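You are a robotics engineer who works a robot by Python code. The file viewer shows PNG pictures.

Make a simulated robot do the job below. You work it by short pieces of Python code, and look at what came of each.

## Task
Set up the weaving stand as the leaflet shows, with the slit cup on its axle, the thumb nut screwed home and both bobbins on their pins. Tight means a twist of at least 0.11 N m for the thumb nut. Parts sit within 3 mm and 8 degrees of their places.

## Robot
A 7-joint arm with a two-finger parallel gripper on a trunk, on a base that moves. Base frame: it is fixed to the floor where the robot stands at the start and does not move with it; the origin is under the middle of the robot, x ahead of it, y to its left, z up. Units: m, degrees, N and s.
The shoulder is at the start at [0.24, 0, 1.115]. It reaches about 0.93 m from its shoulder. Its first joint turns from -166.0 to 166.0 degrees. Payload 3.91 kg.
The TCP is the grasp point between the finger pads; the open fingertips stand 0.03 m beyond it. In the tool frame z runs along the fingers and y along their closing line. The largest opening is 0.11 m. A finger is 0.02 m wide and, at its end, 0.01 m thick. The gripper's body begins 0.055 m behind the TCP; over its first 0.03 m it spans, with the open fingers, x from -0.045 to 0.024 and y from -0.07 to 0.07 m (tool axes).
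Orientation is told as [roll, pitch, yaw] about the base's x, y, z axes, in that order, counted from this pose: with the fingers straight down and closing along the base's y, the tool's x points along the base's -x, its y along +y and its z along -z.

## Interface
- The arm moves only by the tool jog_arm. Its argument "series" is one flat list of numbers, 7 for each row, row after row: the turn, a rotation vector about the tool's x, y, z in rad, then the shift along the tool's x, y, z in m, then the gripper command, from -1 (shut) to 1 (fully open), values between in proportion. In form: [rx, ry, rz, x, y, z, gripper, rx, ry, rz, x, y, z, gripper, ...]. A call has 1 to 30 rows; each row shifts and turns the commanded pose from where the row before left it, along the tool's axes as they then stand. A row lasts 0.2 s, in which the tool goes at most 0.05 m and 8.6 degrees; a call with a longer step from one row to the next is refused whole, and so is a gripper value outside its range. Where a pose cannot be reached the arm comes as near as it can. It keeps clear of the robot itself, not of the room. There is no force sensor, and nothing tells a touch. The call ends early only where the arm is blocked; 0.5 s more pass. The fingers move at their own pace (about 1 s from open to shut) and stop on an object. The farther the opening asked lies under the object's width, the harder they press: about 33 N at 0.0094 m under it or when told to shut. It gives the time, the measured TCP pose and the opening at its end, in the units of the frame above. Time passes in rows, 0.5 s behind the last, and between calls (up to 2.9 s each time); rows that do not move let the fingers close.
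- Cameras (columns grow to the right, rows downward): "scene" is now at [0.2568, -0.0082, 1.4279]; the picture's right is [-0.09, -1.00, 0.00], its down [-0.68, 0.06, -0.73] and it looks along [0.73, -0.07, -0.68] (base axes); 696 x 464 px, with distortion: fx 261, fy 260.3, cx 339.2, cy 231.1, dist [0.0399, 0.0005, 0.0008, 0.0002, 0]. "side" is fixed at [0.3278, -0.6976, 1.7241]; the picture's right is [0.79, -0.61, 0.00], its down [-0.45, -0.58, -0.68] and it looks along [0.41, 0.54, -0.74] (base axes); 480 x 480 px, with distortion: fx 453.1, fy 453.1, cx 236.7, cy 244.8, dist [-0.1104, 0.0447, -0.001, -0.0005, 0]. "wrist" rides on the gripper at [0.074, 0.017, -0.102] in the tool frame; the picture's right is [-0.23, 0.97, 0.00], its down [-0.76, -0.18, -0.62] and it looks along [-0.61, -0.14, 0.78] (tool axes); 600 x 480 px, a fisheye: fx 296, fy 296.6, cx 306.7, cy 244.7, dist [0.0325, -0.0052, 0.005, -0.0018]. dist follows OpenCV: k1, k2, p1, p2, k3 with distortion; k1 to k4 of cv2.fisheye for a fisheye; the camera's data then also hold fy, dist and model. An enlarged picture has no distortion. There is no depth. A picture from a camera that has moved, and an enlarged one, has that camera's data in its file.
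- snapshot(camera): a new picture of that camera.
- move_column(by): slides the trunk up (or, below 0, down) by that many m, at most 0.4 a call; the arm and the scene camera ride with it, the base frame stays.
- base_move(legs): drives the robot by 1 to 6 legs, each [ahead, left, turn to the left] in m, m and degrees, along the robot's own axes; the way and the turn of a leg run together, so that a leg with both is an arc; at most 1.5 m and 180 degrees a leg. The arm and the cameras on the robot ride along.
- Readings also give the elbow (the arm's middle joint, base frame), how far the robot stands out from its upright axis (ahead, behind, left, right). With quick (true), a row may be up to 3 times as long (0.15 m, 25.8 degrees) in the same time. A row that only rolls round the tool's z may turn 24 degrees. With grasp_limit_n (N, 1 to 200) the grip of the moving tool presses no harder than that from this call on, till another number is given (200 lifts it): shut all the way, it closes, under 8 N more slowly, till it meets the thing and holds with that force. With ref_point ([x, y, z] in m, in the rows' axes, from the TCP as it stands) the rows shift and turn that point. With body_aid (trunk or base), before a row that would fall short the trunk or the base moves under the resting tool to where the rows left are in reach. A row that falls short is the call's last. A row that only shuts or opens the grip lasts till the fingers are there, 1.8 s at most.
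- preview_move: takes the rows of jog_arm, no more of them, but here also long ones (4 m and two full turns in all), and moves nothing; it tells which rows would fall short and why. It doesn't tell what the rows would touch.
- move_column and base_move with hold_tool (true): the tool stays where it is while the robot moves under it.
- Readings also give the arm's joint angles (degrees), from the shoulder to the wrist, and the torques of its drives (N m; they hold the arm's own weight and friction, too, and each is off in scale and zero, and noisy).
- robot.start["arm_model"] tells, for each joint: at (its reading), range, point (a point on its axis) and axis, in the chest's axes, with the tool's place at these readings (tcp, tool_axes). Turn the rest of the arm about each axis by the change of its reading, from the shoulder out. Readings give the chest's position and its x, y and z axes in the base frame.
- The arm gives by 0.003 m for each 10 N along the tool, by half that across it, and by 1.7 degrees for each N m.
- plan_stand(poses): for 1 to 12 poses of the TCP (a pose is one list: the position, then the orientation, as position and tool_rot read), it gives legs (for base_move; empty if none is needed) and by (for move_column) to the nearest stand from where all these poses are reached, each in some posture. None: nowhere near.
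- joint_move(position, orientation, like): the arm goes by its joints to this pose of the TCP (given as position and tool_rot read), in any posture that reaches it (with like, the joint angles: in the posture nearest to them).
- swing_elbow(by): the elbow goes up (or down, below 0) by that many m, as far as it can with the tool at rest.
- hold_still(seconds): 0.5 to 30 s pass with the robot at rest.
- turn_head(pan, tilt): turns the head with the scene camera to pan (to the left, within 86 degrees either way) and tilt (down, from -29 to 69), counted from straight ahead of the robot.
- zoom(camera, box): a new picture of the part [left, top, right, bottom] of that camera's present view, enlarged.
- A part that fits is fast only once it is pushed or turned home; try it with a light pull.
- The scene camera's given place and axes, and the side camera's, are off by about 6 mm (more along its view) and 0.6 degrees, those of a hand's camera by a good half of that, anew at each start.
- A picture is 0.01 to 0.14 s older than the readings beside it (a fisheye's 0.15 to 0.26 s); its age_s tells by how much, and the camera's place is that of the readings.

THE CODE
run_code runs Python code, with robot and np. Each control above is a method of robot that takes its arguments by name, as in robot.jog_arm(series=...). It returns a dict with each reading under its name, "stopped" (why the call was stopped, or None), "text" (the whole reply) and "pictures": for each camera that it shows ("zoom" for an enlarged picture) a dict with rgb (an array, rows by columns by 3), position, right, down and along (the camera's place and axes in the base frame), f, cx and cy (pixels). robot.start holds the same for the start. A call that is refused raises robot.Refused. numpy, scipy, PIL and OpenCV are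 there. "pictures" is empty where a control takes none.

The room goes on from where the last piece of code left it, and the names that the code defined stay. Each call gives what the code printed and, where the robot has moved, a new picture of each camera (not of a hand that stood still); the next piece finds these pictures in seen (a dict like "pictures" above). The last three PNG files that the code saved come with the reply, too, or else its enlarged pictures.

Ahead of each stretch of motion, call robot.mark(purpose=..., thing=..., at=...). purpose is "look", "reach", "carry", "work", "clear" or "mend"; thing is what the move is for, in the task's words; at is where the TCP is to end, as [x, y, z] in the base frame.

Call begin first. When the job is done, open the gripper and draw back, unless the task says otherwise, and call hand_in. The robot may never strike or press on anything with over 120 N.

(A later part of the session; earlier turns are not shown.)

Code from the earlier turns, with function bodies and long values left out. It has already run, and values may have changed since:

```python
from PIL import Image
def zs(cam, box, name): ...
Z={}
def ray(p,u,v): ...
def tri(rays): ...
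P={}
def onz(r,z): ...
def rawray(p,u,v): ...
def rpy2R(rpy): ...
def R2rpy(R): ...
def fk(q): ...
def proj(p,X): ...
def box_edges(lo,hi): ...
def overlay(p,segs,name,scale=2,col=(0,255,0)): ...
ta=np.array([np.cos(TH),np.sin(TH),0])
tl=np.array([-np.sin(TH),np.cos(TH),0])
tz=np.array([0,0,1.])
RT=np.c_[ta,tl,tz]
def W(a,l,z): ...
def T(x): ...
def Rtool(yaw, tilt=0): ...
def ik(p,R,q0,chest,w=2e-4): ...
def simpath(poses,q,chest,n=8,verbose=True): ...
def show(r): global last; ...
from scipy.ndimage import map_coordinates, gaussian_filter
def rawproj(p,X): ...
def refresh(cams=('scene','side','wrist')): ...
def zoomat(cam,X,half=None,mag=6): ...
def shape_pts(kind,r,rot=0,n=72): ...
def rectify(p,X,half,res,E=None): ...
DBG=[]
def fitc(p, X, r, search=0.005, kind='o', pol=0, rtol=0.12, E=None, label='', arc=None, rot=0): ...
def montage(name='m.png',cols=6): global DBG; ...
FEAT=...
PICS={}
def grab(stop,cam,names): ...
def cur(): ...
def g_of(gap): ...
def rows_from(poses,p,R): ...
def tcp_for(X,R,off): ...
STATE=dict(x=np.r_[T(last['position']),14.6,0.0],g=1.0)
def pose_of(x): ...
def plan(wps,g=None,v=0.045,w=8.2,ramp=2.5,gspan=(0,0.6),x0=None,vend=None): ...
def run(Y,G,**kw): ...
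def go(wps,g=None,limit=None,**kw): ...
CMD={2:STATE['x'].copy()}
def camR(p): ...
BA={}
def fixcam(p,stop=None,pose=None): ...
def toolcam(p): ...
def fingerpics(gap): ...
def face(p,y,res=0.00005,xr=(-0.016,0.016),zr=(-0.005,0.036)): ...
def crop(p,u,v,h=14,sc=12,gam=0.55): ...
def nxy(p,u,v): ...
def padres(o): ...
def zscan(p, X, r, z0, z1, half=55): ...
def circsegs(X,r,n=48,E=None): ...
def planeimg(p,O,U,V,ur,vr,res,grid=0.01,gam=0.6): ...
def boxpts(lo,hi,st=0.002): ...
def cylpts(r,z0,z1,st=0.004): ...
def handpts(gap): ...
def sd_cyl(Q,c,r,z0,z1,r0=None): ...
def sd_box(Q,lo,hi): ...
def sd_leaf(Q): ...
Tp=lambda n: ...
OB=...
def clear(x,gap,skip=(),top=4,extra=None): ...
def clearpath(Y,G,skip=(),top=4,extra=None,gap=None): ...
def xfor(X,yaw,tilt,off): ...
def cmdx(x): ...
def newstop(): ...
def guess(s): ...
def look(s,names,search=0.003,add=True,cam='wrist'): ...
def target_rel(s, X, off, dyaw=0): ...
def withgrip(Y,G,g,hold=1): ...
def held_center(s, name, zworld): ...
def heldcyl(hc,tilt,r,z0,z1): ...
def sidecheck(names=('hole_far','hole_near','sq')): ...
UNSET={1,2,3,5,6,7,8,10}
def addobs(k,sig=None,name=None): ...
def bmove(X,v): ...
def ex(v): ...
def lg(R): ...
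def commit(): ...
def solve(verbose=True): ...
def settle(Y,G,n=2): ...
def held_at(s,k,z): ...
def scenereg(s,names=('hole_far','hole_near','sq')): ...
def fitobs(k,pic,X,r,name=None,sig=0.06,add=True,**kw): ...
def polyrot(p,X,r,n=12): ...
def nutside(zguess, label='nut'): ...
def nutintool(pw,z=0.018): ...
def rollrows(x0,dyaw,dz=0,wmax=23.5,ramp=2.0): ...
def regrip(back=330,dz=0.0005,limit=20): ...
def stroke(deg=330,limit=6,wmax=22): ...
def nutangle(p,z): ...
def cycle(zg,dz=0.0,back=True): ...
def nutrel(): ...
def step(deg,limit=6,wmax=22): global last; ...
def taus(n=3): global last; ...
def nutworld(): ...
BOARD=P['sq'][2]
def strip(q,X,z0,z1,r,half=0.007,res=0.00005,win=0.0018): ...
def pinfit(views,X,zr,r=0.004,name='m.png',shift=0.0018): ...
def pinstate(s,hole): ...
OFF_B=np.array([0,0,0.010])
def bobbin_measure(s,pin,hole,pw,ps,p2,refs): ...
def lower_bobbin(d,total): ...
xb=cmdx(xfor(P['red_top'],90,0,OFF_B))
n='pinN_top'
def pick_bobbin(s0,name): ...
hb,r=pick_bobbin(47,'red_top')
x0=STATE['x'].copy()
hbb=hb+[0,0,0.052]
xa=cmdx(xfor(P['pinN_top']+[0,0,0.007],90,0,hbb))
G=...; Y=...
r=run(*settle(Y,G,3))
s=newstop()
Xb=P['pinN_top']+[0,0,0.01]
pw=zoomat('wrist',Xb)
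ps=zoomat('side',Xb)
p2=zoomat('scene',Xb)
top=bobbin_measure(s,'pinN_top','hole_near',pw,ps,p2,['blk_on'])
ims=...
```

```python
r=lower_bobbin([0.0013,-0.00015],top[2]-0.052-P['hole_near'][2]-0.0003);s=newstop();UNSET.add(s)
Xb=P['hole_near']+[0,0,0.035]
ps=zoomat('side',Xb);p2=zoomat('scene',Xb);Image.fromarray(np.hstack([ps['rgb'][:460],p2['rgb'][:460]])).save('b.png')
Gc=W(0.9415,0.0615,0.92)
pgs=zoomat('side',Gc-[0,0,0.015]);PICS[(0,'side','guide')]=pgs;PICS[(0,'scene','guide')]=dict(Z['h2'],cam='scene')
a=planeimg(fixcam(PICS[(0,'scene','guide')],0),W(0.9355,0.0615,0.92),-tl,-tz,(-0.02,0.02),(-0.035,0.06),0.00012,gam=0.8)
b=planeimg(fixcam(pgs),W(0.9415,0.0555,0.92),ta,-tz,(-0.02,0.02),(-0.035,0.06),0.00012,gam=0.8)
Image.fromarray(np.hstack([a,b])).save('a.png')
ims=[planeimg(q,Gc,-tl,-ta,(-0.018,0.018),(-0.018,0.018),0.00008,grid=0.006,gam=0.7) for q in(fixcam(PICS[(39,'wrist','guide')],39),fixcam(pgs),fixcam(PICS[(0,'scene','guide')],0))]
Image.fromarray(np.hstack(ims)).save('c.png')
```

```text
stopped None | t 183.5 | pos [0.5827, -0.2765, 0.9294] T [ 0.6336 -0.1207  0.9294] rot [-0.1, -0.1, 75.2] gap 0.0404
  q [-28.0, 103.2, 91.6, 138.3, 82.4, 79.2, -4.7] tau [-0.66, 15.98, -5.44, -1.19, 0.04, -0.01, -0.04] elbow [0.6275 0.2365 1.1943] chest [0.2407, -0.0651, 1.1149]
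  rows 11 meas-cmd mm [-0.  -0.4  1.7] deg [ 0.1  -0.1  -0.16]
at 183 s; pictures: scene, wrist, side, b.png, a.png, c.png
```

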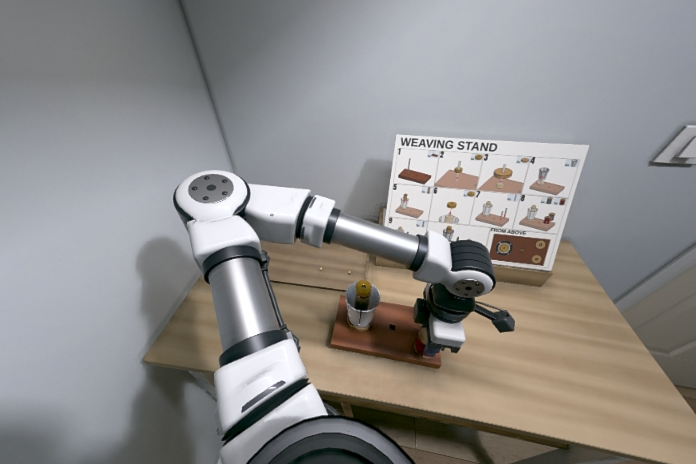

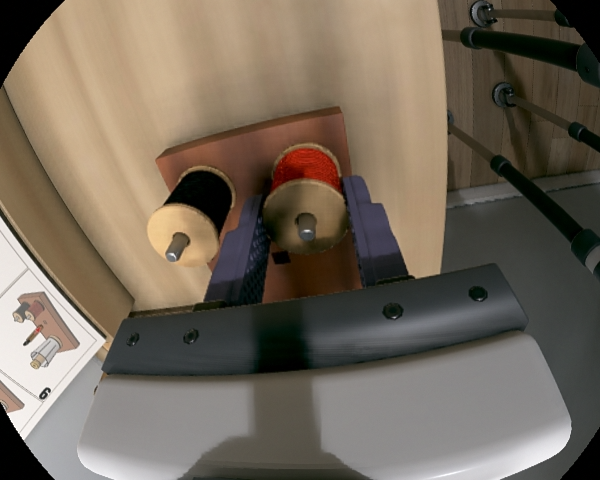

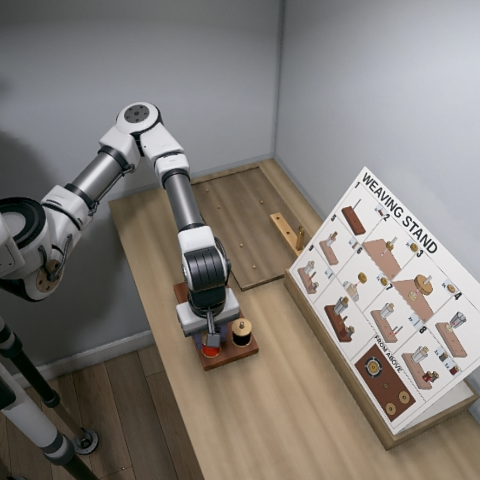

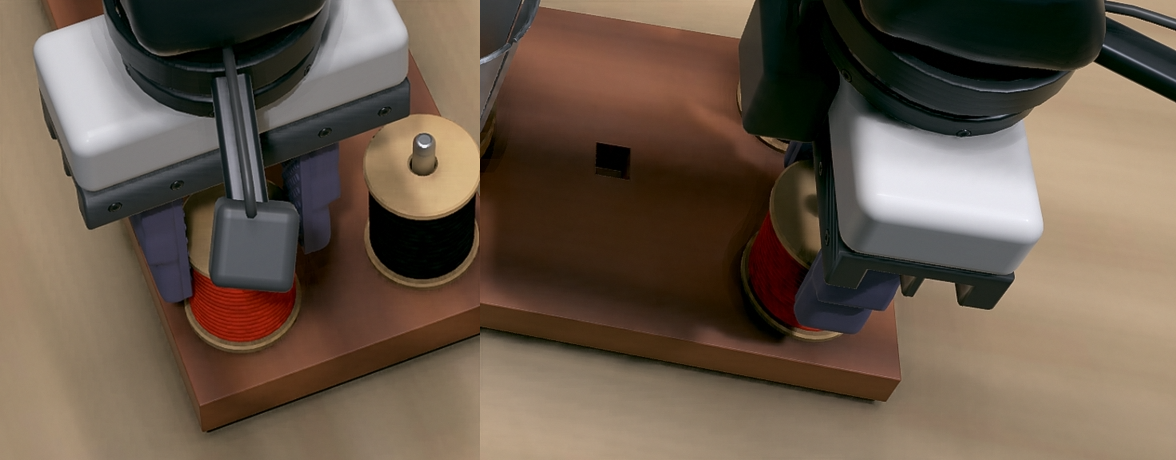

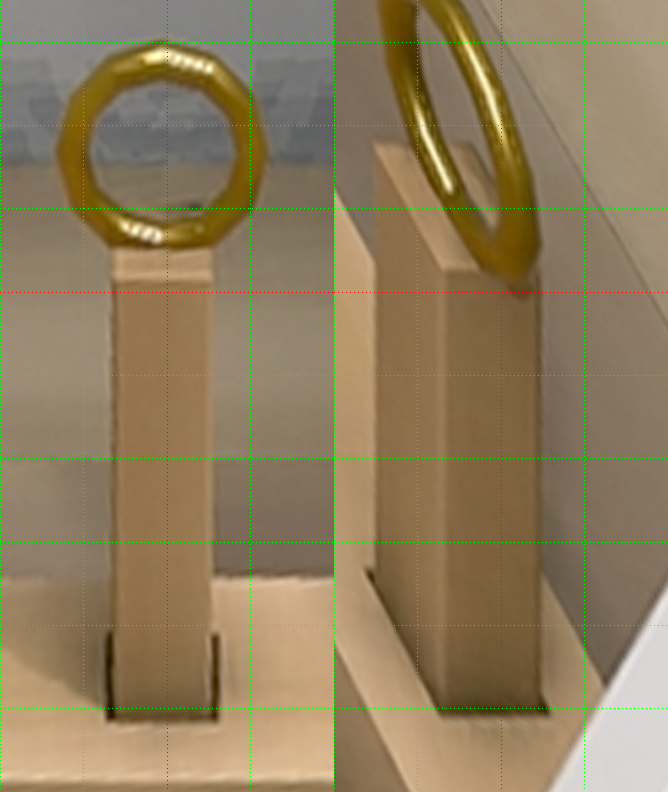

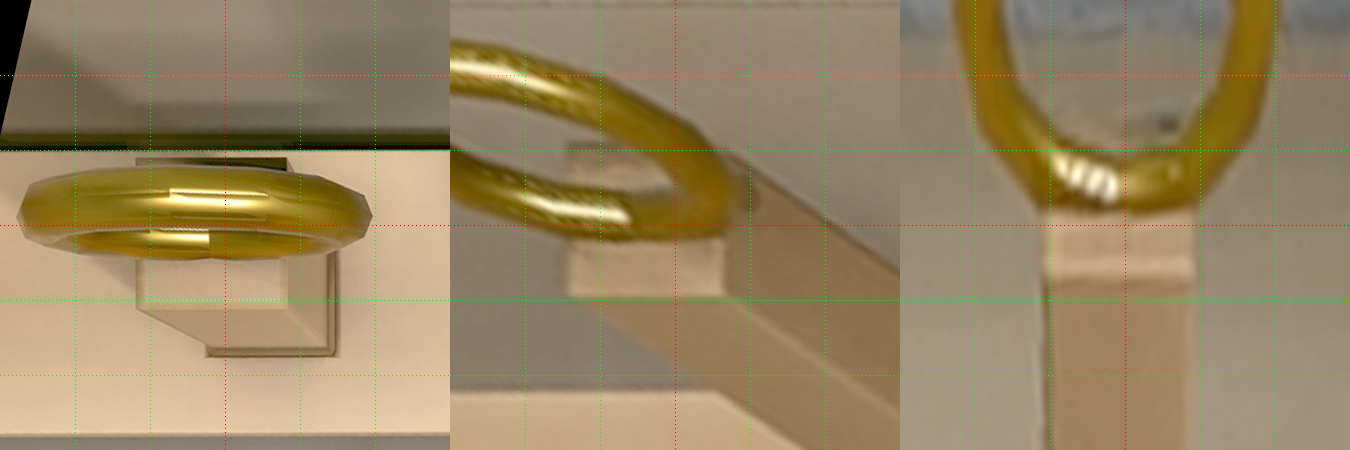

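```python
OB['red2']=lambda Q:sd_cyl(Q,Tp('hole_near'),0.021,BOARD,BOARD+0.052)
Gt=W(0.9408,0.0623,0.922);LG=0.074;OFF_G=np.array([0.003,0,0.014])
OB['guide']=lambda Q:np.minimum(sd_box(Q,[0.9348,0.0563,0.85],[0.9468,0.0683,0.922]),sd_box(Q,[0.9385,0.0495,0.922],[0.943,0.075,0.946]))
Gf=P['sq']+[0,0,LG-0.0194]
ch=np.array(last['chest position']);q=np.array(last['joint angles'])
for tilt in(25,30):
    print(tilt,'pick',clear(xfor(Gt,90,tilt,OFF_G),0.026))
    for yaw in(-1.1,178.9): print('  place',yaw,clear(xfor(Gf,yaw,tilt,OFF_G),0.022,top=5),clear(xfor(Gf+[0,0,0.02],yaw,tilt,OFF_G),0.022,top=3))
tilt=30
seq=[('above',)+pose_of(xfor(Gt+[0,0,0.05],90,tilt,OFF_G)),('pick',)+pose_of(xfor(Gt,90,tilt,OFF_G)),('up',)+pose_of(xfor(Gt+[0,0,0.06],90,tilt,OFF_G)),('over',)+pose_of(xfor(Gf+[0,0,0.08],-1.1,tilt,OFF_G)),('place',)+pose_of(xfor(Gf,-1.1,tilt,OFF_G))]
simpath(seq,q,ch)
p,R=pose_of(STATE['x']);r=robot.preview_move(series=rows_from([(a,b,0) for _,a,b in seq],p,R));print(r['text'])
```

```text
25 pick [(7.0, 'fingers', 'guide'), (35.0, 'fingers', 'holder'), (38.1, 'cam', 'leaflet'), (41.9, 'body', 'guide')]
  place -1.1 [(3.4, 'body', 'nut2'), (6.9, 'body', 'sleeve2'), (9.0, 'body', 'cup'), (11.9, 'fingers', 'cup'), (15.6, 'body', 'axle')] [(9.3, 'body', 'nut2'), (13.0, 'fingers', 'cup'), (20.1, 'body', 'axle')]
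  place 178.9 [(3.8, 'body', 'nut2'), (7.2, 'body', 'sleeve2'), (9.4, 'body', 'cup'), (12.1, 'fingers', 'cup'), (16.0, 'body', 'axle')] [(9.5, 'body', 'nut2'), (13.1, 'fingers', 'cup'), (20.4, 'body', 'axle')]
30 pick [(7.0, 'fingers', 'guide'), (34.6, 'fingers', 'holder'), (41.9, 'body', 'guide'), (48.5, 'cam', 'leaflet')]
  place -1.1 [(7.1, 'body', 'nut2'), (8.5, 'body', 'cup'), (9.2, 'body', 'sleeve2'), (13.3, 'fingers', 'cup'), (19.3, 'body', 'axle')] [(10.7, 'body', 'nut2'), (13.4, 'fingers', 'cup'), (22.5, 'body', 'axle')]
  place 178.9 [(7.7, 'body', 'nut2'), (8.9, 'body', 'cup'), (9.7, 'body', 'sleeve2'), (13.5, 'fingers', 'cup'), (19.9, 'body', 'axle')] [(11.1, 'body', 'nut2'), (13.6, 'fingers', 'cup'), (23.0, 'body', 'axle')]
above [-37.  89.  82.  75.  66.  86.  66.] err 0.0000 elbow [0.5986 0.2818 1.1134] max l 0.312
pick [-37.  84.  83.  75.  70.  83.  68.] err 0.0000 elbow [0.5965 0.282  1.0833] max l 0.282
up [-36.  89.  80.  74.  66.  87.  65.] err 0.0000 elbow [0.5997 0.2808 1.1139] max l 0.282
over [-31.  88.  77. 115.  57. 112. 103.] err 0.0000 elbow [0.6213 0.2575 1.108 ] max l 0.287
place [-33.  81.  86. 116.  67. 108. 107.] err 0.0000 elbow [0.6138 0.2608 1.0644] max l 0.261
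every row is in reach
at 183 s; pictures: scene, wrist, side
```

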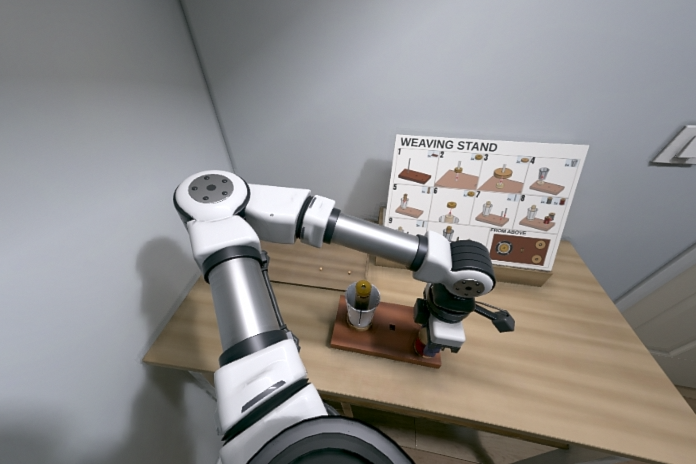

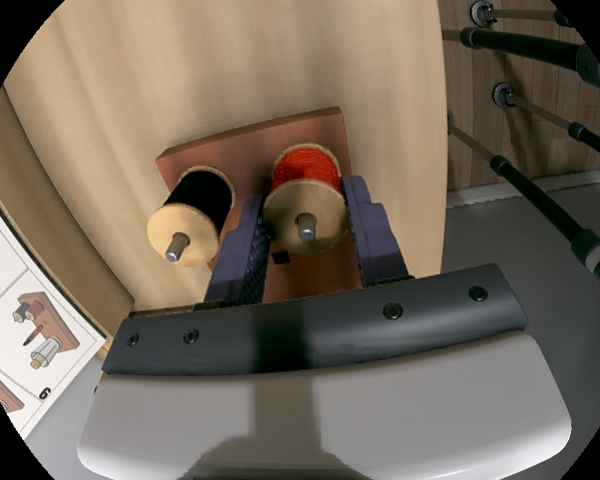

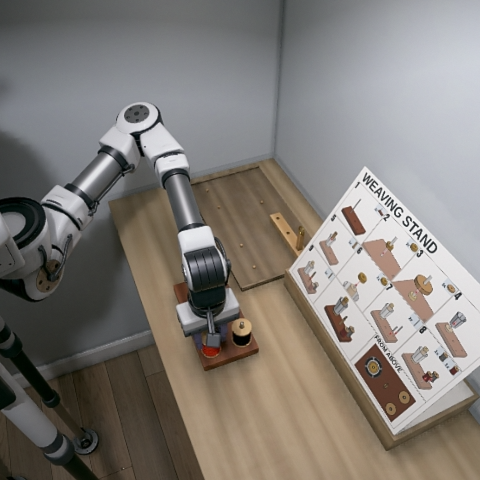

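```python
TG=30;OFF_G=np.array([0.003,0,0.015])
x0=STATE['x'].copy();xg=cmdx(xfor(Gt,90,TG,OFF_G))
robot.mark(purpose='clear',thing='red bobbin',at=list(W(*(x0[:3]+[0.0,0.0,0.05]))))
r=run(np.array([x0]),[g_of(0.052)])
Y,G=plan([x0+[0,0,0.032,0,0],x0+[0.03,0.008,0.07,0,2],[0.78,-0.035,1.015,90,12],xg+[-0.04,-0.006,0.062,0,-2],xg+[0,0,0.03,0,0]],g_of(0.028),gspan=(0.3,0.7),vend=(0.01,0.014))
print(len(Y),clearpath(Y,G,top=6))
robot.mark(purpose='reach',thing='thread guide',at=list(W(*xg[:3])))
r=run(*settle(Y,G,3));s=newstop();e=solve(False)
pw=zoomat('wrist',Gt);Image.fromarray(pw['rgb']).save('a.png');PICS[(s,'wrist','guide')]=pw
Image.fromarray(planeimg(fixcam(pw,s),Gt,-tl,-ta,(-0.018,0.018),(-0.018,0.018),0.00006,grid=0.006,gam=0.7)).save('c.png')
ps=zoomat('side',P['hole_near']+[0.025,0,0.03]);p2=zoomat('scene',P['hole_near']+[0.02,0,0.03]);Image.fromarray(np.hstack([ps['rgb'][:460],p2['rgb'][:460]])).save('b.png')
```

```text
stopped None | t 184.2 | pos [0.5826, -0.2766, 0.9295] T [ 0.6335 -0.1208  0.9295] rot [-0.1, -0.1, 75.2] gap 0.0522
  q [-28.0, 103.2, 91.6, 138.3, 82.4, 79.2, -4.7] tau [-0.46, 17.04, -5.65, -0.93, -0.09, -0.05, -0.01] elbow [0.6275 0.2365 1.1943] chest [0.2407, -0.0651, 1.1149]
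  rows 1 meas-cmd mm [-0.1 -0.5  1.8] deg [ 0.1  -0.1  -0.16]
13 [(0.5, 'fingers', 'guide'), (4.7, 'fingers', 'red2'), (10.2, 'fingers', 'blk2'), (20.3, 'fingers', 'pinN'), (24.4, 'fingers', 'pinF'), (45.7, 'fingers', 'leaflet')]
stopped None | t 187.5 | pos [0.9298, -0.1678, 0.9636] T [0.9421 0.072  0.9636] rot [-0.1, 29.9, 75.5] gap 0.0284
  q [-36.4, 85.4, 80.1, 75.0, 69.7, 86.0, 65.8] tau [-0.99, 27.96, -7.08, 1.44, -0.63, -0.24, -0.08] elbow [0.5973 0.2817 1.0912] chest [0.2407, -0.0651, 1.1149]
  rows 16 meas-cmd mm [ 1.8 -0.9  1.2] deg [ 0.1  -0.09  0.19]
cost 239.4 dof 768 board [ 0.07  0.06 -0.1 ] worst []
at 188 s; pictures: scene, wrist, side, a.png, c.png, b.png
```

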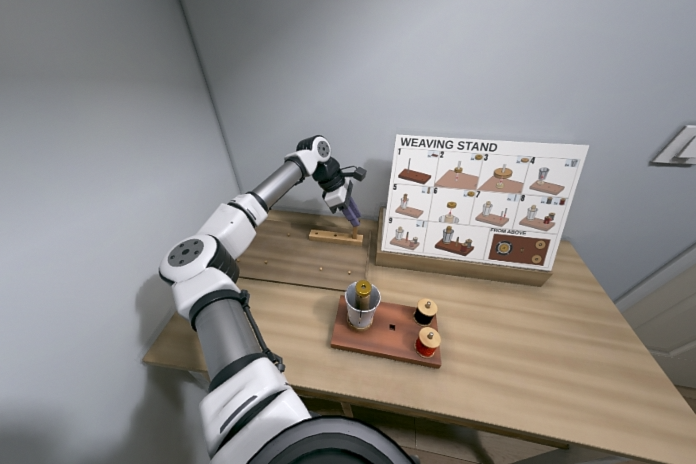

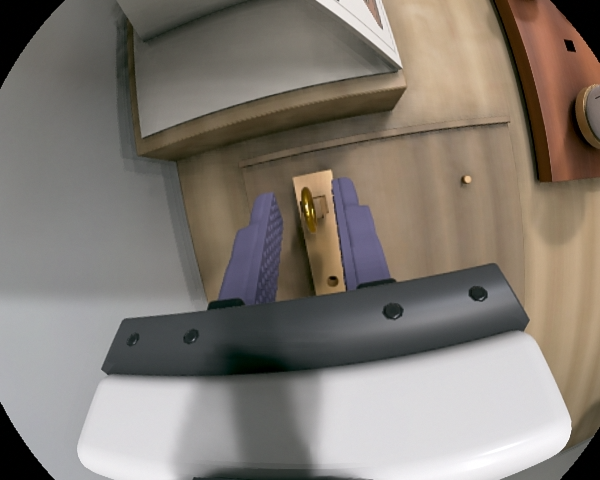

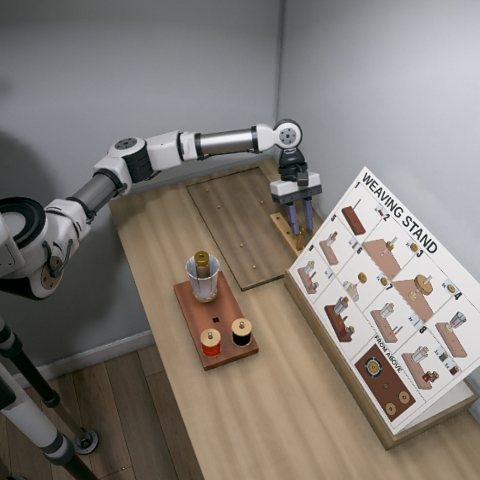

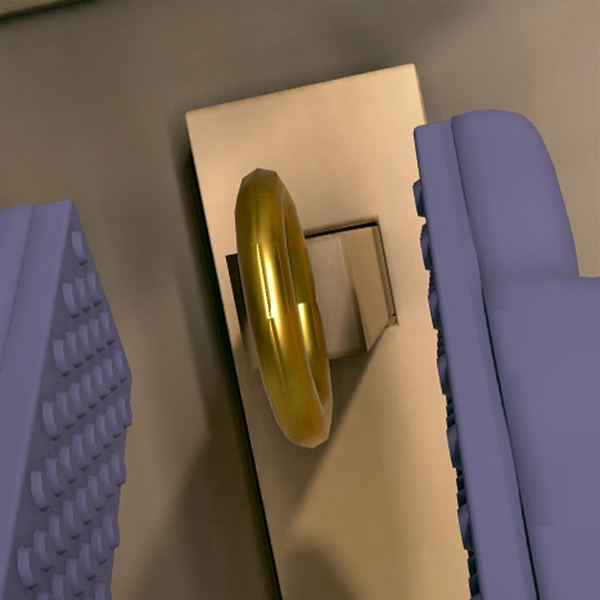

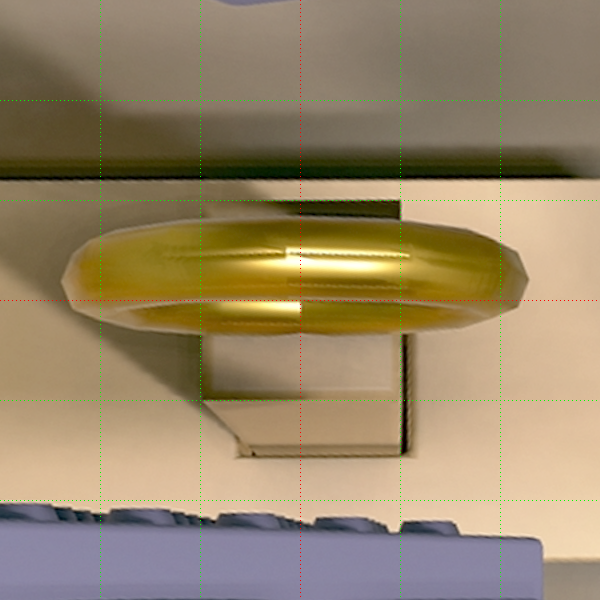

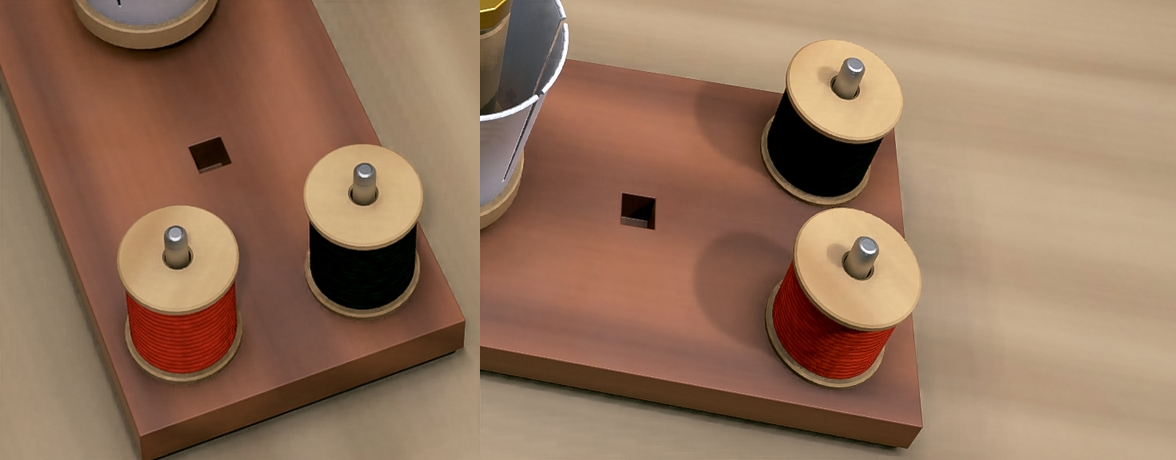

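```python
xt=target_rel(s,Gt,OFF_G);print(np.round(xt-CMD[s],4))
Y,G=plan([xt],v=0.014);Y,G=withgrip(Y,G,-1.0,hold=2)
r=run(Y,G,grasp_limit_n=20);s=newstop();e=solve(False)
pw=zoomat('wrist',Gt);PICS[(s,'wrist','guide')]=pw
up=np.array([np.sin(np.radians(TG)),0,-np.cos(np.radians(TG))]);ex_=np.array([np.cos(np.radians(TG)),0,np.sin(np.radians(TG))])
Image.fromarray(planeimg(toolcam(pw),OFF_G,ex_,[0,1,0],(-0.018,0.018),(-0.018,0.018),0.00006,grid=0.006,gam=0.7)).save('c.png')
Image.fromarray(zoomat('side',Gt)['rgb']).save('a.png')
del OB['guide']
x0=STATE['x'].copy();hgb=OFF_G-up*LG
xa=cmdx(xfor(P['sq']+[0,0,0.006],-1.1,TG,hgb))
Y,G=plan([x0+[0,0,0.03,0,0],x0+[-0.022,0.002,0.056,-5,0],[0.80,0.0,1.0,38,TG],xa+[0.04,-0.001,0.04,4,0],xa+[0.006,0,0.018,0,0],xa],vend=(0.012,0.012))
Y=np.vstack([x0+[0,0,0.006,0,0],Y]);G=np.r_[-1,G]
print(len(Y),np.round(Y[:4]-x0,4),clearpath(Y[3:],G[3:],extra=heldcyl(hgb,TG,0.0085,0,0.07),gap=0.012,top=8))
ch=np.array(last['chest position']);q=np.array(last['joint angles']);q=simpath([(str(i),)+pose_of(y) for i,y in enumerate(Y[[5,10,-1]])],q,ch,n=4)
```

```text
[-0.0004  0.0005 -0.0294  0.      0.    ]
stopped None | t 190.2 | pos [0.9287, -0.1661, 0.935] T [0.9406 0.0734 0.935 ] rot [-0.1, 29.9, 75.4] gap 0.0111
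  q [-36.8, 83.3, 81.7, 75.1, 71.3, 84.3, 67.0] tau [-1.06, 27.81, -7.39, 0.94, -0.75, -0.2, -0.05] elbow [0.6008 0.2842 1.0773] chest [0.2407, -0.0651, 1.1149]
  rows 8 meas-cmd mm [ 0.7 -0.   1.9] deg [ 0.1  -0.09  0.09]
cost 238.1 dof 768 board [ 0.07  0.06 -0.1 ] worst []
18 [[ 0.0000e+00  0.0000e+00  6.0000e-03  0.0000e+00  0.0000e+00]
 [ 0.0000e+00  0.0000e+00  1.3900e-02  0.0000e+00  0.0000e+00]
 [-6.2000e-03  7.0000e-04  4.3400e-02 -1.3055e+00  0.0000e+00]
 [-3.5000e-02  8.0000e-04  5.8300e-02 -8.8874e+00  0.0000e+00]] [(5.1, 'held', 'board'), (14.5, 'body', 'nut2'), (17.3, 'fingers', 'cup'), (22.1, 'held', 'tray'), (25.3, 'body', 'axle'), (28.2, 'body', 'sleeve2'), (29.8, 'body', 'cup'), (31.2, 'held', 'cup')]
0 [-40.  87.  78.  86.  64.  97.  79.] err 0.0000 elbow [0.5837 0.2953 1.1022] max l 0.295
1 [-33.  87.  78.  98.  61. 108.  96.] err 0.0000 elbow [0.6126 0.267  1.1005] max l 0.290
2 [-32.  83.  82. 116.  64. 110. 105.] err 0.0000 elbow [0.6162 0.2597 1.0728] max l 0.267
at 190 s; pictures: scene, wrist, side, c.png, a.png
```

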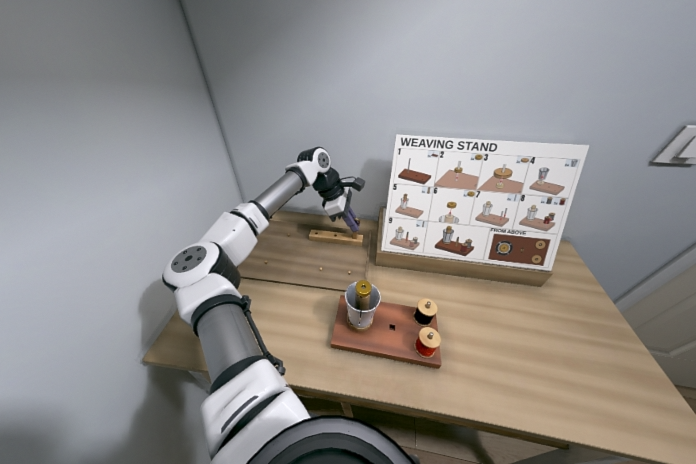

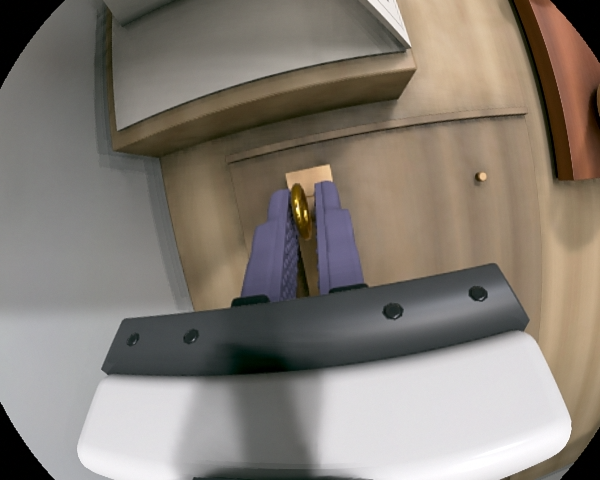

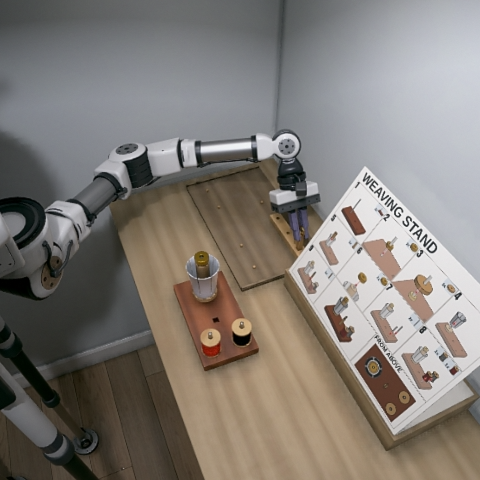

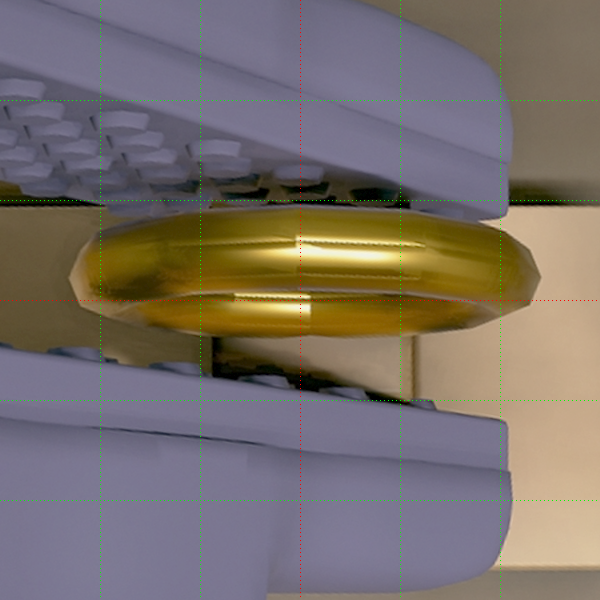

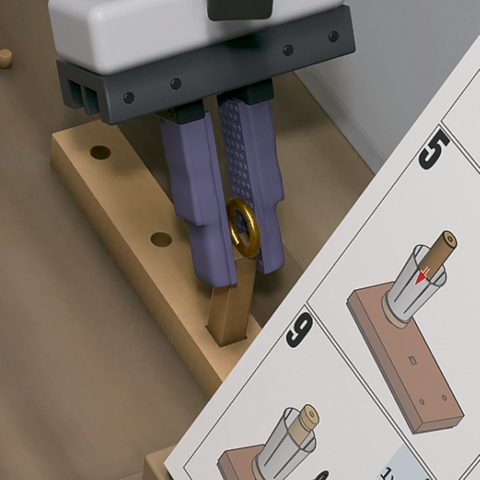

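```python
hgt=OFF_G+0.00085*ex_;hgb=hgt-up*LG
xa=cmdx(xfor(P['sq']+[0,0,0.006],-1.2,TG,hgb))
x1=x0+[0,0,0.03,0,0]
Y,G=plan([x0+[-0.022,0.002,0.056,-5,0],[0.80,0.0,1.0,38,TG],xa+[0.04,-0.001,0.04,4,0],xa+[0.006,0,0.018,0,0],xa],vend=(0.012,0.012),x0=x1,ramp=2.0)
Y=np.vstack([x0+[0,0,0.006,0,0],x0+[0,0,0.017,0,0],x1,Y]);G=np.r_[-1,-1,-1,G]
cl=clearpath(Y[2:],G[2:],extra=heldcyl(hgb,TG,0.0085,0,0.07),gap=0.012,top=6);print(len(Y),cl)
assert cl[0][0]>3
p,R=pose_of(STATE['x']);pv=robot.preview_move(series=rows_from([pose_of(y)+(-1,) for y in Y],p,R));print(pv['text']);assert 'every row' in pv['text']
robot.mark(purpose='carry',thing='thread guide',at=list(W(*xa[:3])-[0,0,0.025]))
r=run(*settle(Y,G,3));s=newstop()
Xb=P['sq']+[0,0,0.025]
pw=zoomat('wrist',P['sq']+[0,0,0.02]);ps=zoomat('side',Xb);p2=zoomat('scene',Xb);Image.fromarray(np.hstack([ps['rgb'][:460],p2['rgb'][:460]])).save('b.png');Image.fromarray(pw['rgb']).save('a.png')
```

```text
19 [(5.1, 'held', 'board'), (10.6, 'held', 'holder'), (15.0, 'body', 'nut2'), (17.4, 'fingers', 'cup'), (22.1, 'held', 'tray'), (25.8, 'body', 'axle')]
every row is in reach
stopped None | t 194.7 | pos [0.6445, -0.2246, 0.9577] T [ 0.6803 -0.0549  0.9577] rot [-0.1, 30.0, -15.8] gap 0.0111
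  q [-32.6, 98.1, 92.3, 115.5, 56.1, 96.5, 113.2] tau [-0.75, 20.82, -6.74, -0.77, -0.72, 0.27, 0.03] elbow [0.6127 0.2599 1.1652] chest [0.2402, -0.0647, 1.1171]
  rows 22 meas-cmd mm [ 1.1 -0.4  1.2] deg [-0.09  0.    0.09]
at 195 s; pictures: scene, wrist, side, b.png, a.png
```

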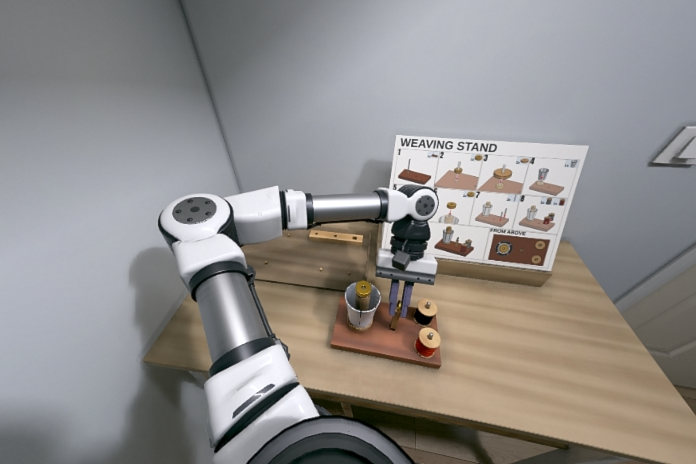

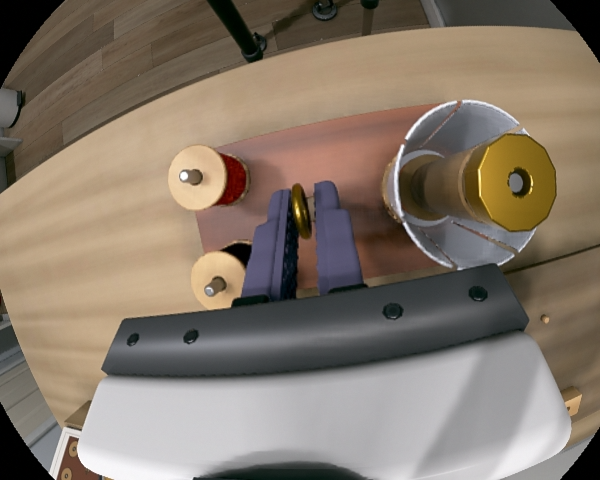

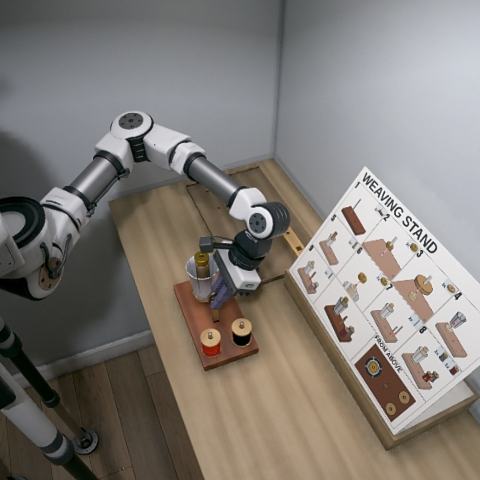

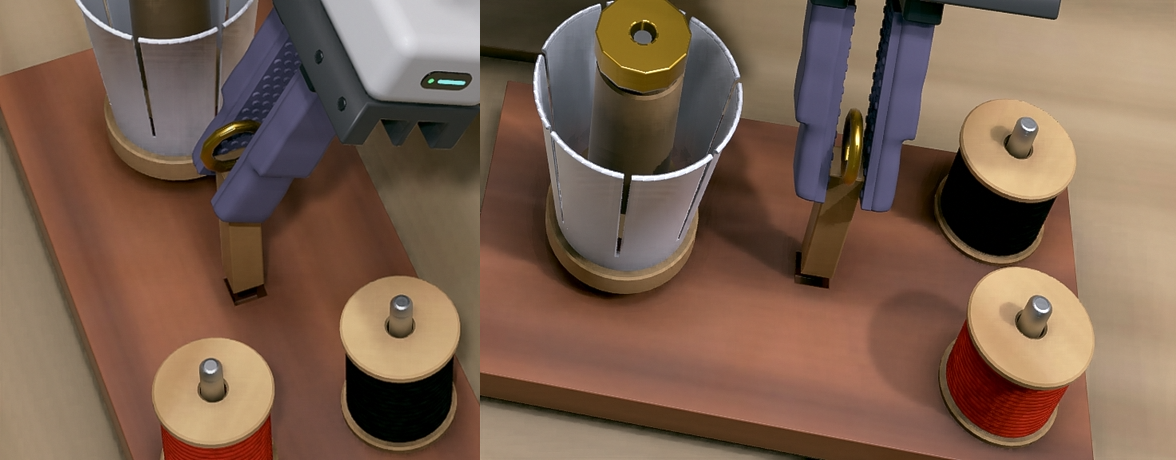

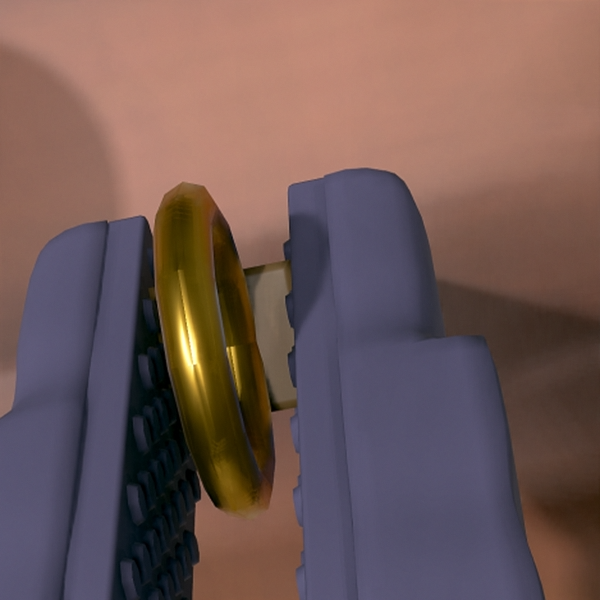

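```python
FEAT['blk_on']=('o',0.0209,0);P['red_on']=P['hole_near']+[0,0,0.0515];FEAT['red_on']=('o',0.0209,0)
DBG.clear();scenereg(s,('blk_on','red_on'));look(s,['blk_on','red_on'],cam='side');look(s,['red_on'])
fitobs((s,'scene','axle_top'),zoomat('scene',P['axle_top']),P['axle_top'],0.003,add=False) if False else None
e=solve(False);montage('a.png');print('red top - hole',np.round(RT.T@(P['red_on']-P['hole_near'])*1e3,2))
p_,R_=BA[('tcp',s)];print('by grip: bottom',np.round(RT.T@(p_+R_@hgb-P['sq'])*1e3,2),'top',np.round(RT.T@(p_+R_@hgt-P['sq'])*1e3,2))
ims=[]
for q in(fixcam(ps),fixcam(p2,s)):
    v=(np.array(q['position'])-P['sq'])[:2];v/=np.linalg.norm(v);n=np.array([-v[1],v[0],0]);nt=RT.T@n;th=np.radians(-1.1)
    w=abs(nt[0]*np.cos(th)+nt[1]*np.sin(th))+abs(-nt[0]*np.sin(th)+nt[1]*np.cos(th));print('n',np.round(nt,3),'hole half %.2f post half %.2f'%(6.5*w,6*w))
    ims.append(planeimg(q,P['sq'],n,-tz,(-0.012,0.012),(-0.05,0.015),0.00006,grid=0.004,gam=0.6))
Image.fromarray(np.hstack(ims)).save('c.png')
ims=[planeimg(q,P['sq'],-tl,-ta,(-0.014,0.014),(-0.014,0.014),0.00005,grid=0.0065,gam=0.6) for q in(fixcam(ps),fixcam(p2,s))]
Image.fromarray(np.hstack(ims)).save('b.png')
```

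```text
(53, 'scene', 'blk_on') [-0.02  0.22] r 20.96 n 70
(53, 'scene', 'red_on') [-0.22 -0.26] r 20.96 n 72
(53, 'side', 'blk_on') d mm [ 0.01 -0.  ] r 20.92 rms 0.05 n 72
(53, 'side', 'red_on') d mm [-0.07 -0.56] r 20.93 rms 0.05 n 72
(53, 'wrist', 'red_on') d mm [ 1.13 -0.35] r 20.23 rms 0.05 n 72
cost 241.8 dof 778 board [ 0.07  0.06 -0.1 ] worst [(('side', 'red_on'), [0.04, 0.02]), (('wrist', 'red_on'), [0.0, -0.04]), (('scene', 'blk_on'), [0.01, 0.03]), (('scene', 'red_on'), [-0.01, -0.02])]
red top - hole [-1.000e-02 -4.700e-01  5.128e+01]
by grip: bottom [-0.29  0.02  6.81] top [-0.44  0.18 80.81]
n [ 0.951 -0.309  0.   ] hole half 8.11 post half 7.49
n [-0.252 -0.968  0.   ] hole half 7.84 post half 7.23
at 195 s; pictures: a.png, c.png, b.png
```

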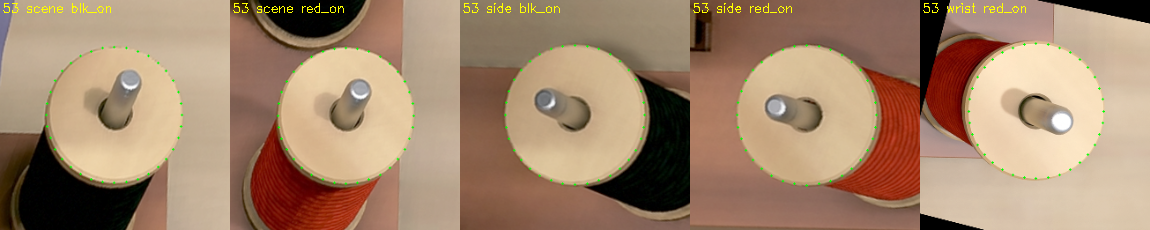

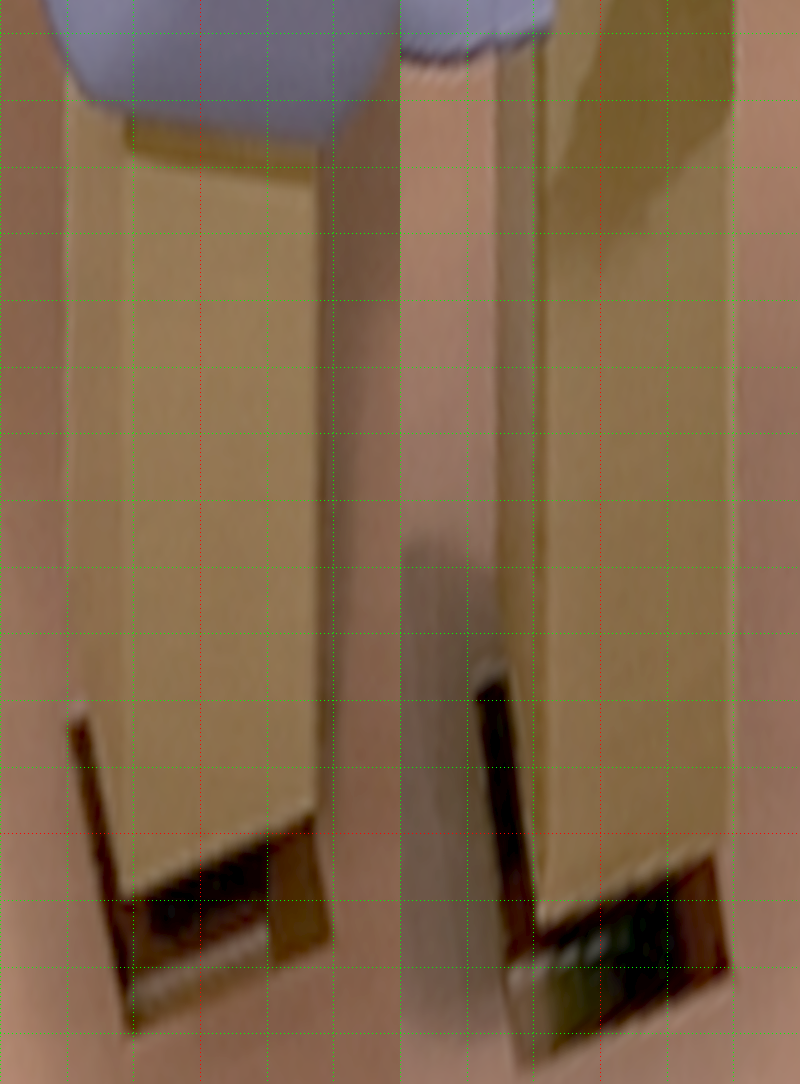

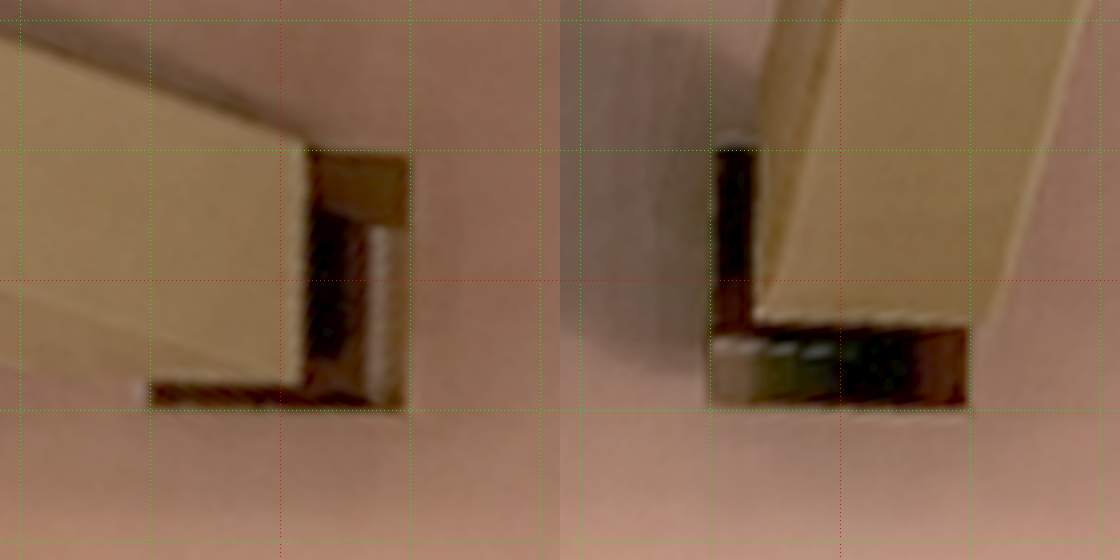

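```python
def poststrips(s):
    Xb=P['sq']+[0,0,0.025];ps=zoomat('side',Xb);p2=zoomat('scene',Xb)
    scenereg(s,('blk_on','red_on'));e=solve(False);DBG.clear();ims=[];A=[];b=[]
    for q,w in((fixcam(ps),0.0075),(fixcam(p2,s),0.0072)):
        im,us,zz,n=strip(q,P['sq'],P['sq'][2]+0.016,P['sq'][2]+0.03,w,half=0.012)
        g=np.linalg.norm(gaussian_filter(im.mean(0),(2,0),order=(1,0)),axis=1)
        cs=np.arange(-0.002,0.002,0.00005);sc_=[np.sqrt(np.interp(c-w,us,g))+np.sqrt(np.interp(c+w,us,g)) for c in cs];c=cs[np.argmax(sc_)]
        A.append((RT.T@n)[:2]);b.append(c)
        ims.append(planeimg(q,P['sq'],n,-tz,(-0.012,0.012),(-0.035,0.015),0.00006,grid=0.004,gam=0.6))
    Image.fromarray(np.hstack(ims)).save('c.png')
    Image.fromarray(np.hstack([planeimg(q,P['sq'],-tl,-ta,(-0.012,0.012),(-0.012,0.012),0.00005,grid=0.0065,gam=0.6) for q in(fixcam(ps),fixcam(p2,s))])).save('b.png')
    sol=np.linalg.solve(np.array(A),np.array(b));print('offsets',np.round(np.array(b)*1e3,2),'post - hole',np.round(sol*1e3,2));return sol
x0=STATE['x'].copy();d=[0.00067,0.0006]
Y=np.array([x0+[d[0]*a,d[1]*a,-z,0,0] for a,z in((0.7,0.002),(1,0.004),(1,0.0053))]);G=np.full(len(Y),-1.)
r=run(*settle(Y,G,1));s=newstop();sol=poststrips(s)
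```

```text
stopped None | t 195.7 | pos [0.644, -0.2234, 0.9527] T [ 0.6795 -0.0539  0.9527] rot [-0.1, 30.0, -15.8] gap 0.0111
  q [-32.6, 97.6, 92.9, 115.4, 56.8, 96.3, 113.5] tau [-0.35, 19.58, -6.39, -0.44, -0.61, 0.08, 0.01] elbow [0.614  0.2621 1.1634] chest [0.2402, -0.0647, 1.1171]
  rows 4 meas-cmd mm [-0.3  0.   1.5] deg [-0.09  0.    0.09]
(54, 'scene', 'blk_on') [-0.03  0.17] r 20.96 n 69
(54, 'scene', 'red_on') [-0.07  0.16] r 20.95 n 72
cost 245.5 dof 794 board [ 0.07  0.06 -0.1 ] worst [(('scene', 'blk_on'), [0.0, 0.01]), (('scene', 'red_on'), [-0.0, -0.01])]
offsets [-0.05 -0.9 ] post - hole [0.23 0.87]
at 196 s; pictures: scene, wrist, side, c.png, b.png
```

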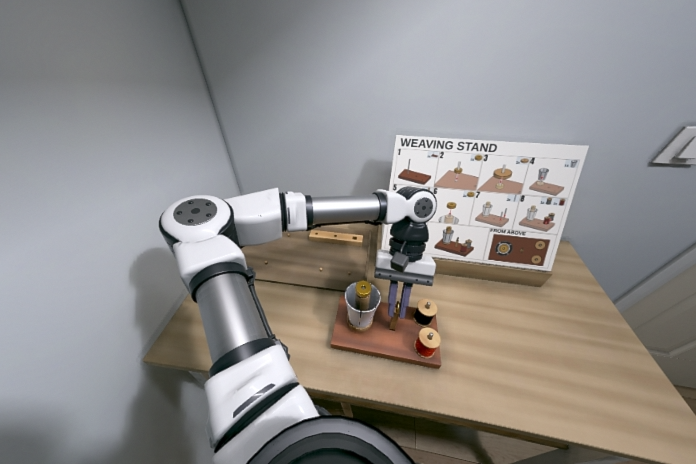

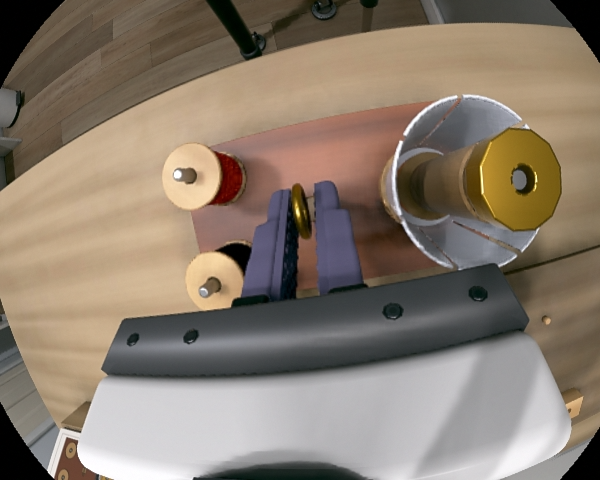

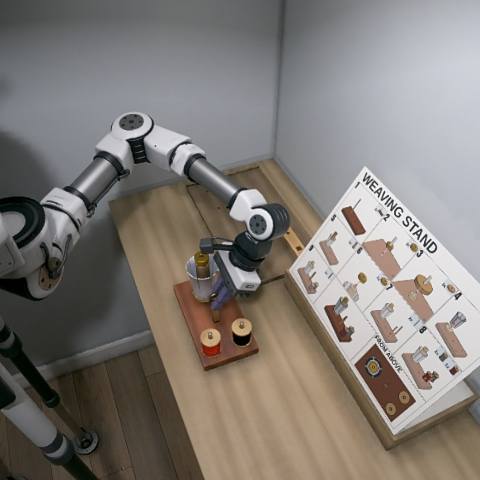

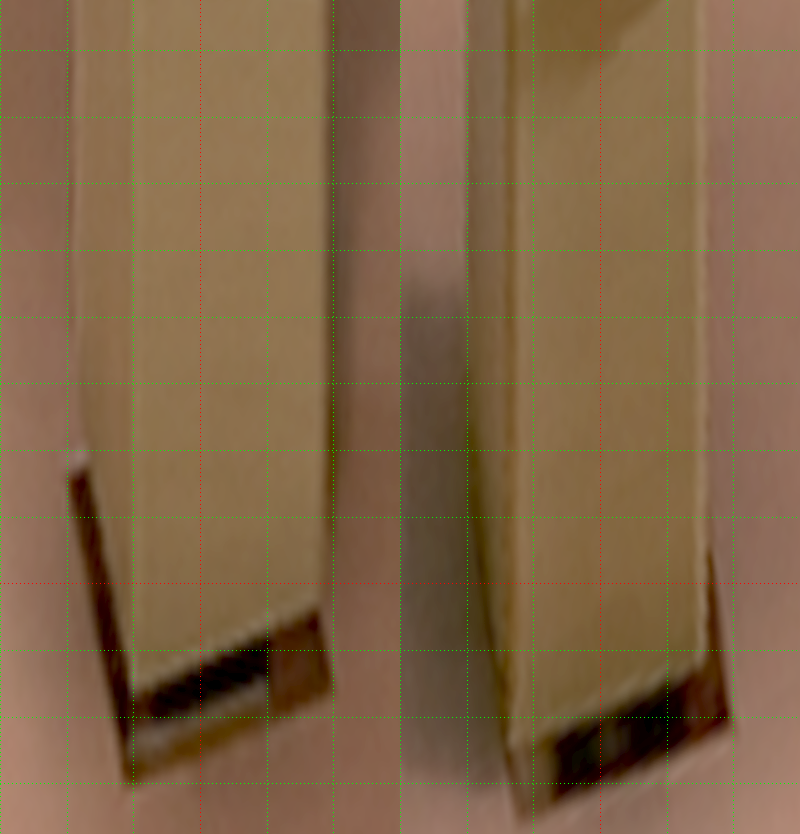

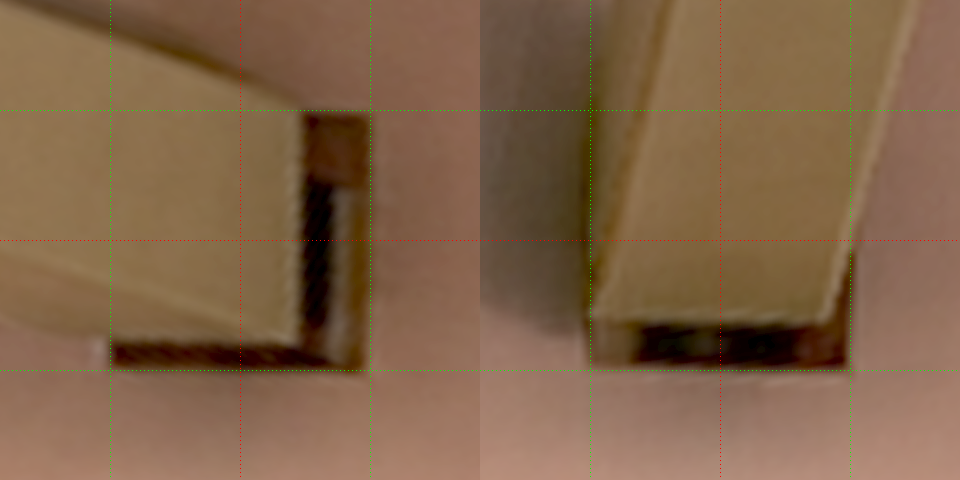

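```python
import inspect
x0=STATE['x'].copy()
robot.mark(purpose='carry',thing='thread guide',at=[float(v) for v in W(x0[0]-0.0002,x0[1]-0.0008,0.9315)])
Y=np.array([x0+[-0.0001,-0.0004,-0.0002,0,0],x0+[-0.0002,-0.0008,-0.0004,0,0]]);G=np.full(len(Y),-1.)
r=run(*settle(Y,G,1))
s=newstop();print(poststrips(s))
```

```text
stopped None | t 196.4 | pos [0.6441, -0.2241, 0.9521] T [ 0.6798 -0.0545  0.9521] rot [-0.1, 30.0, -15.8] gap 0.0111
  q [-32.5, 97.6, 92.9, 115.4, 56.8, 96.2, 113.4] tau [-0.22, 19.73, -6.9, -0.5, -0.63, 0.24, 0.06] elbow [0.6125 0.2622 1.1616] chest [0.2402, -0.0648, 1.1171]
  rows 3 meas-cmd mm [0.1 0.2 1.3] deg [-0.09  0.    0.09]
(55, 'scene', 'blk_on') [-0.04  0.16] r 20.94 n 71
(55, 'scene', 'red_on') [-0.07  0.11] r 20.96 n 71
cost 243.5 dof 798 board [ 0.07  0.06 -0.1 ] worst [(('scene', 'blk_on'), [0.01, 0.01]), (('scene', 'red_on'), [-0.01, -0.01])]
offsets [0.35 0.3 ] post - hole [ 0.25 -0.37]
[ 0.00024639 -0.00037411]
at 196 s; pictures: scene, wrist, side, c.png, b.png
```

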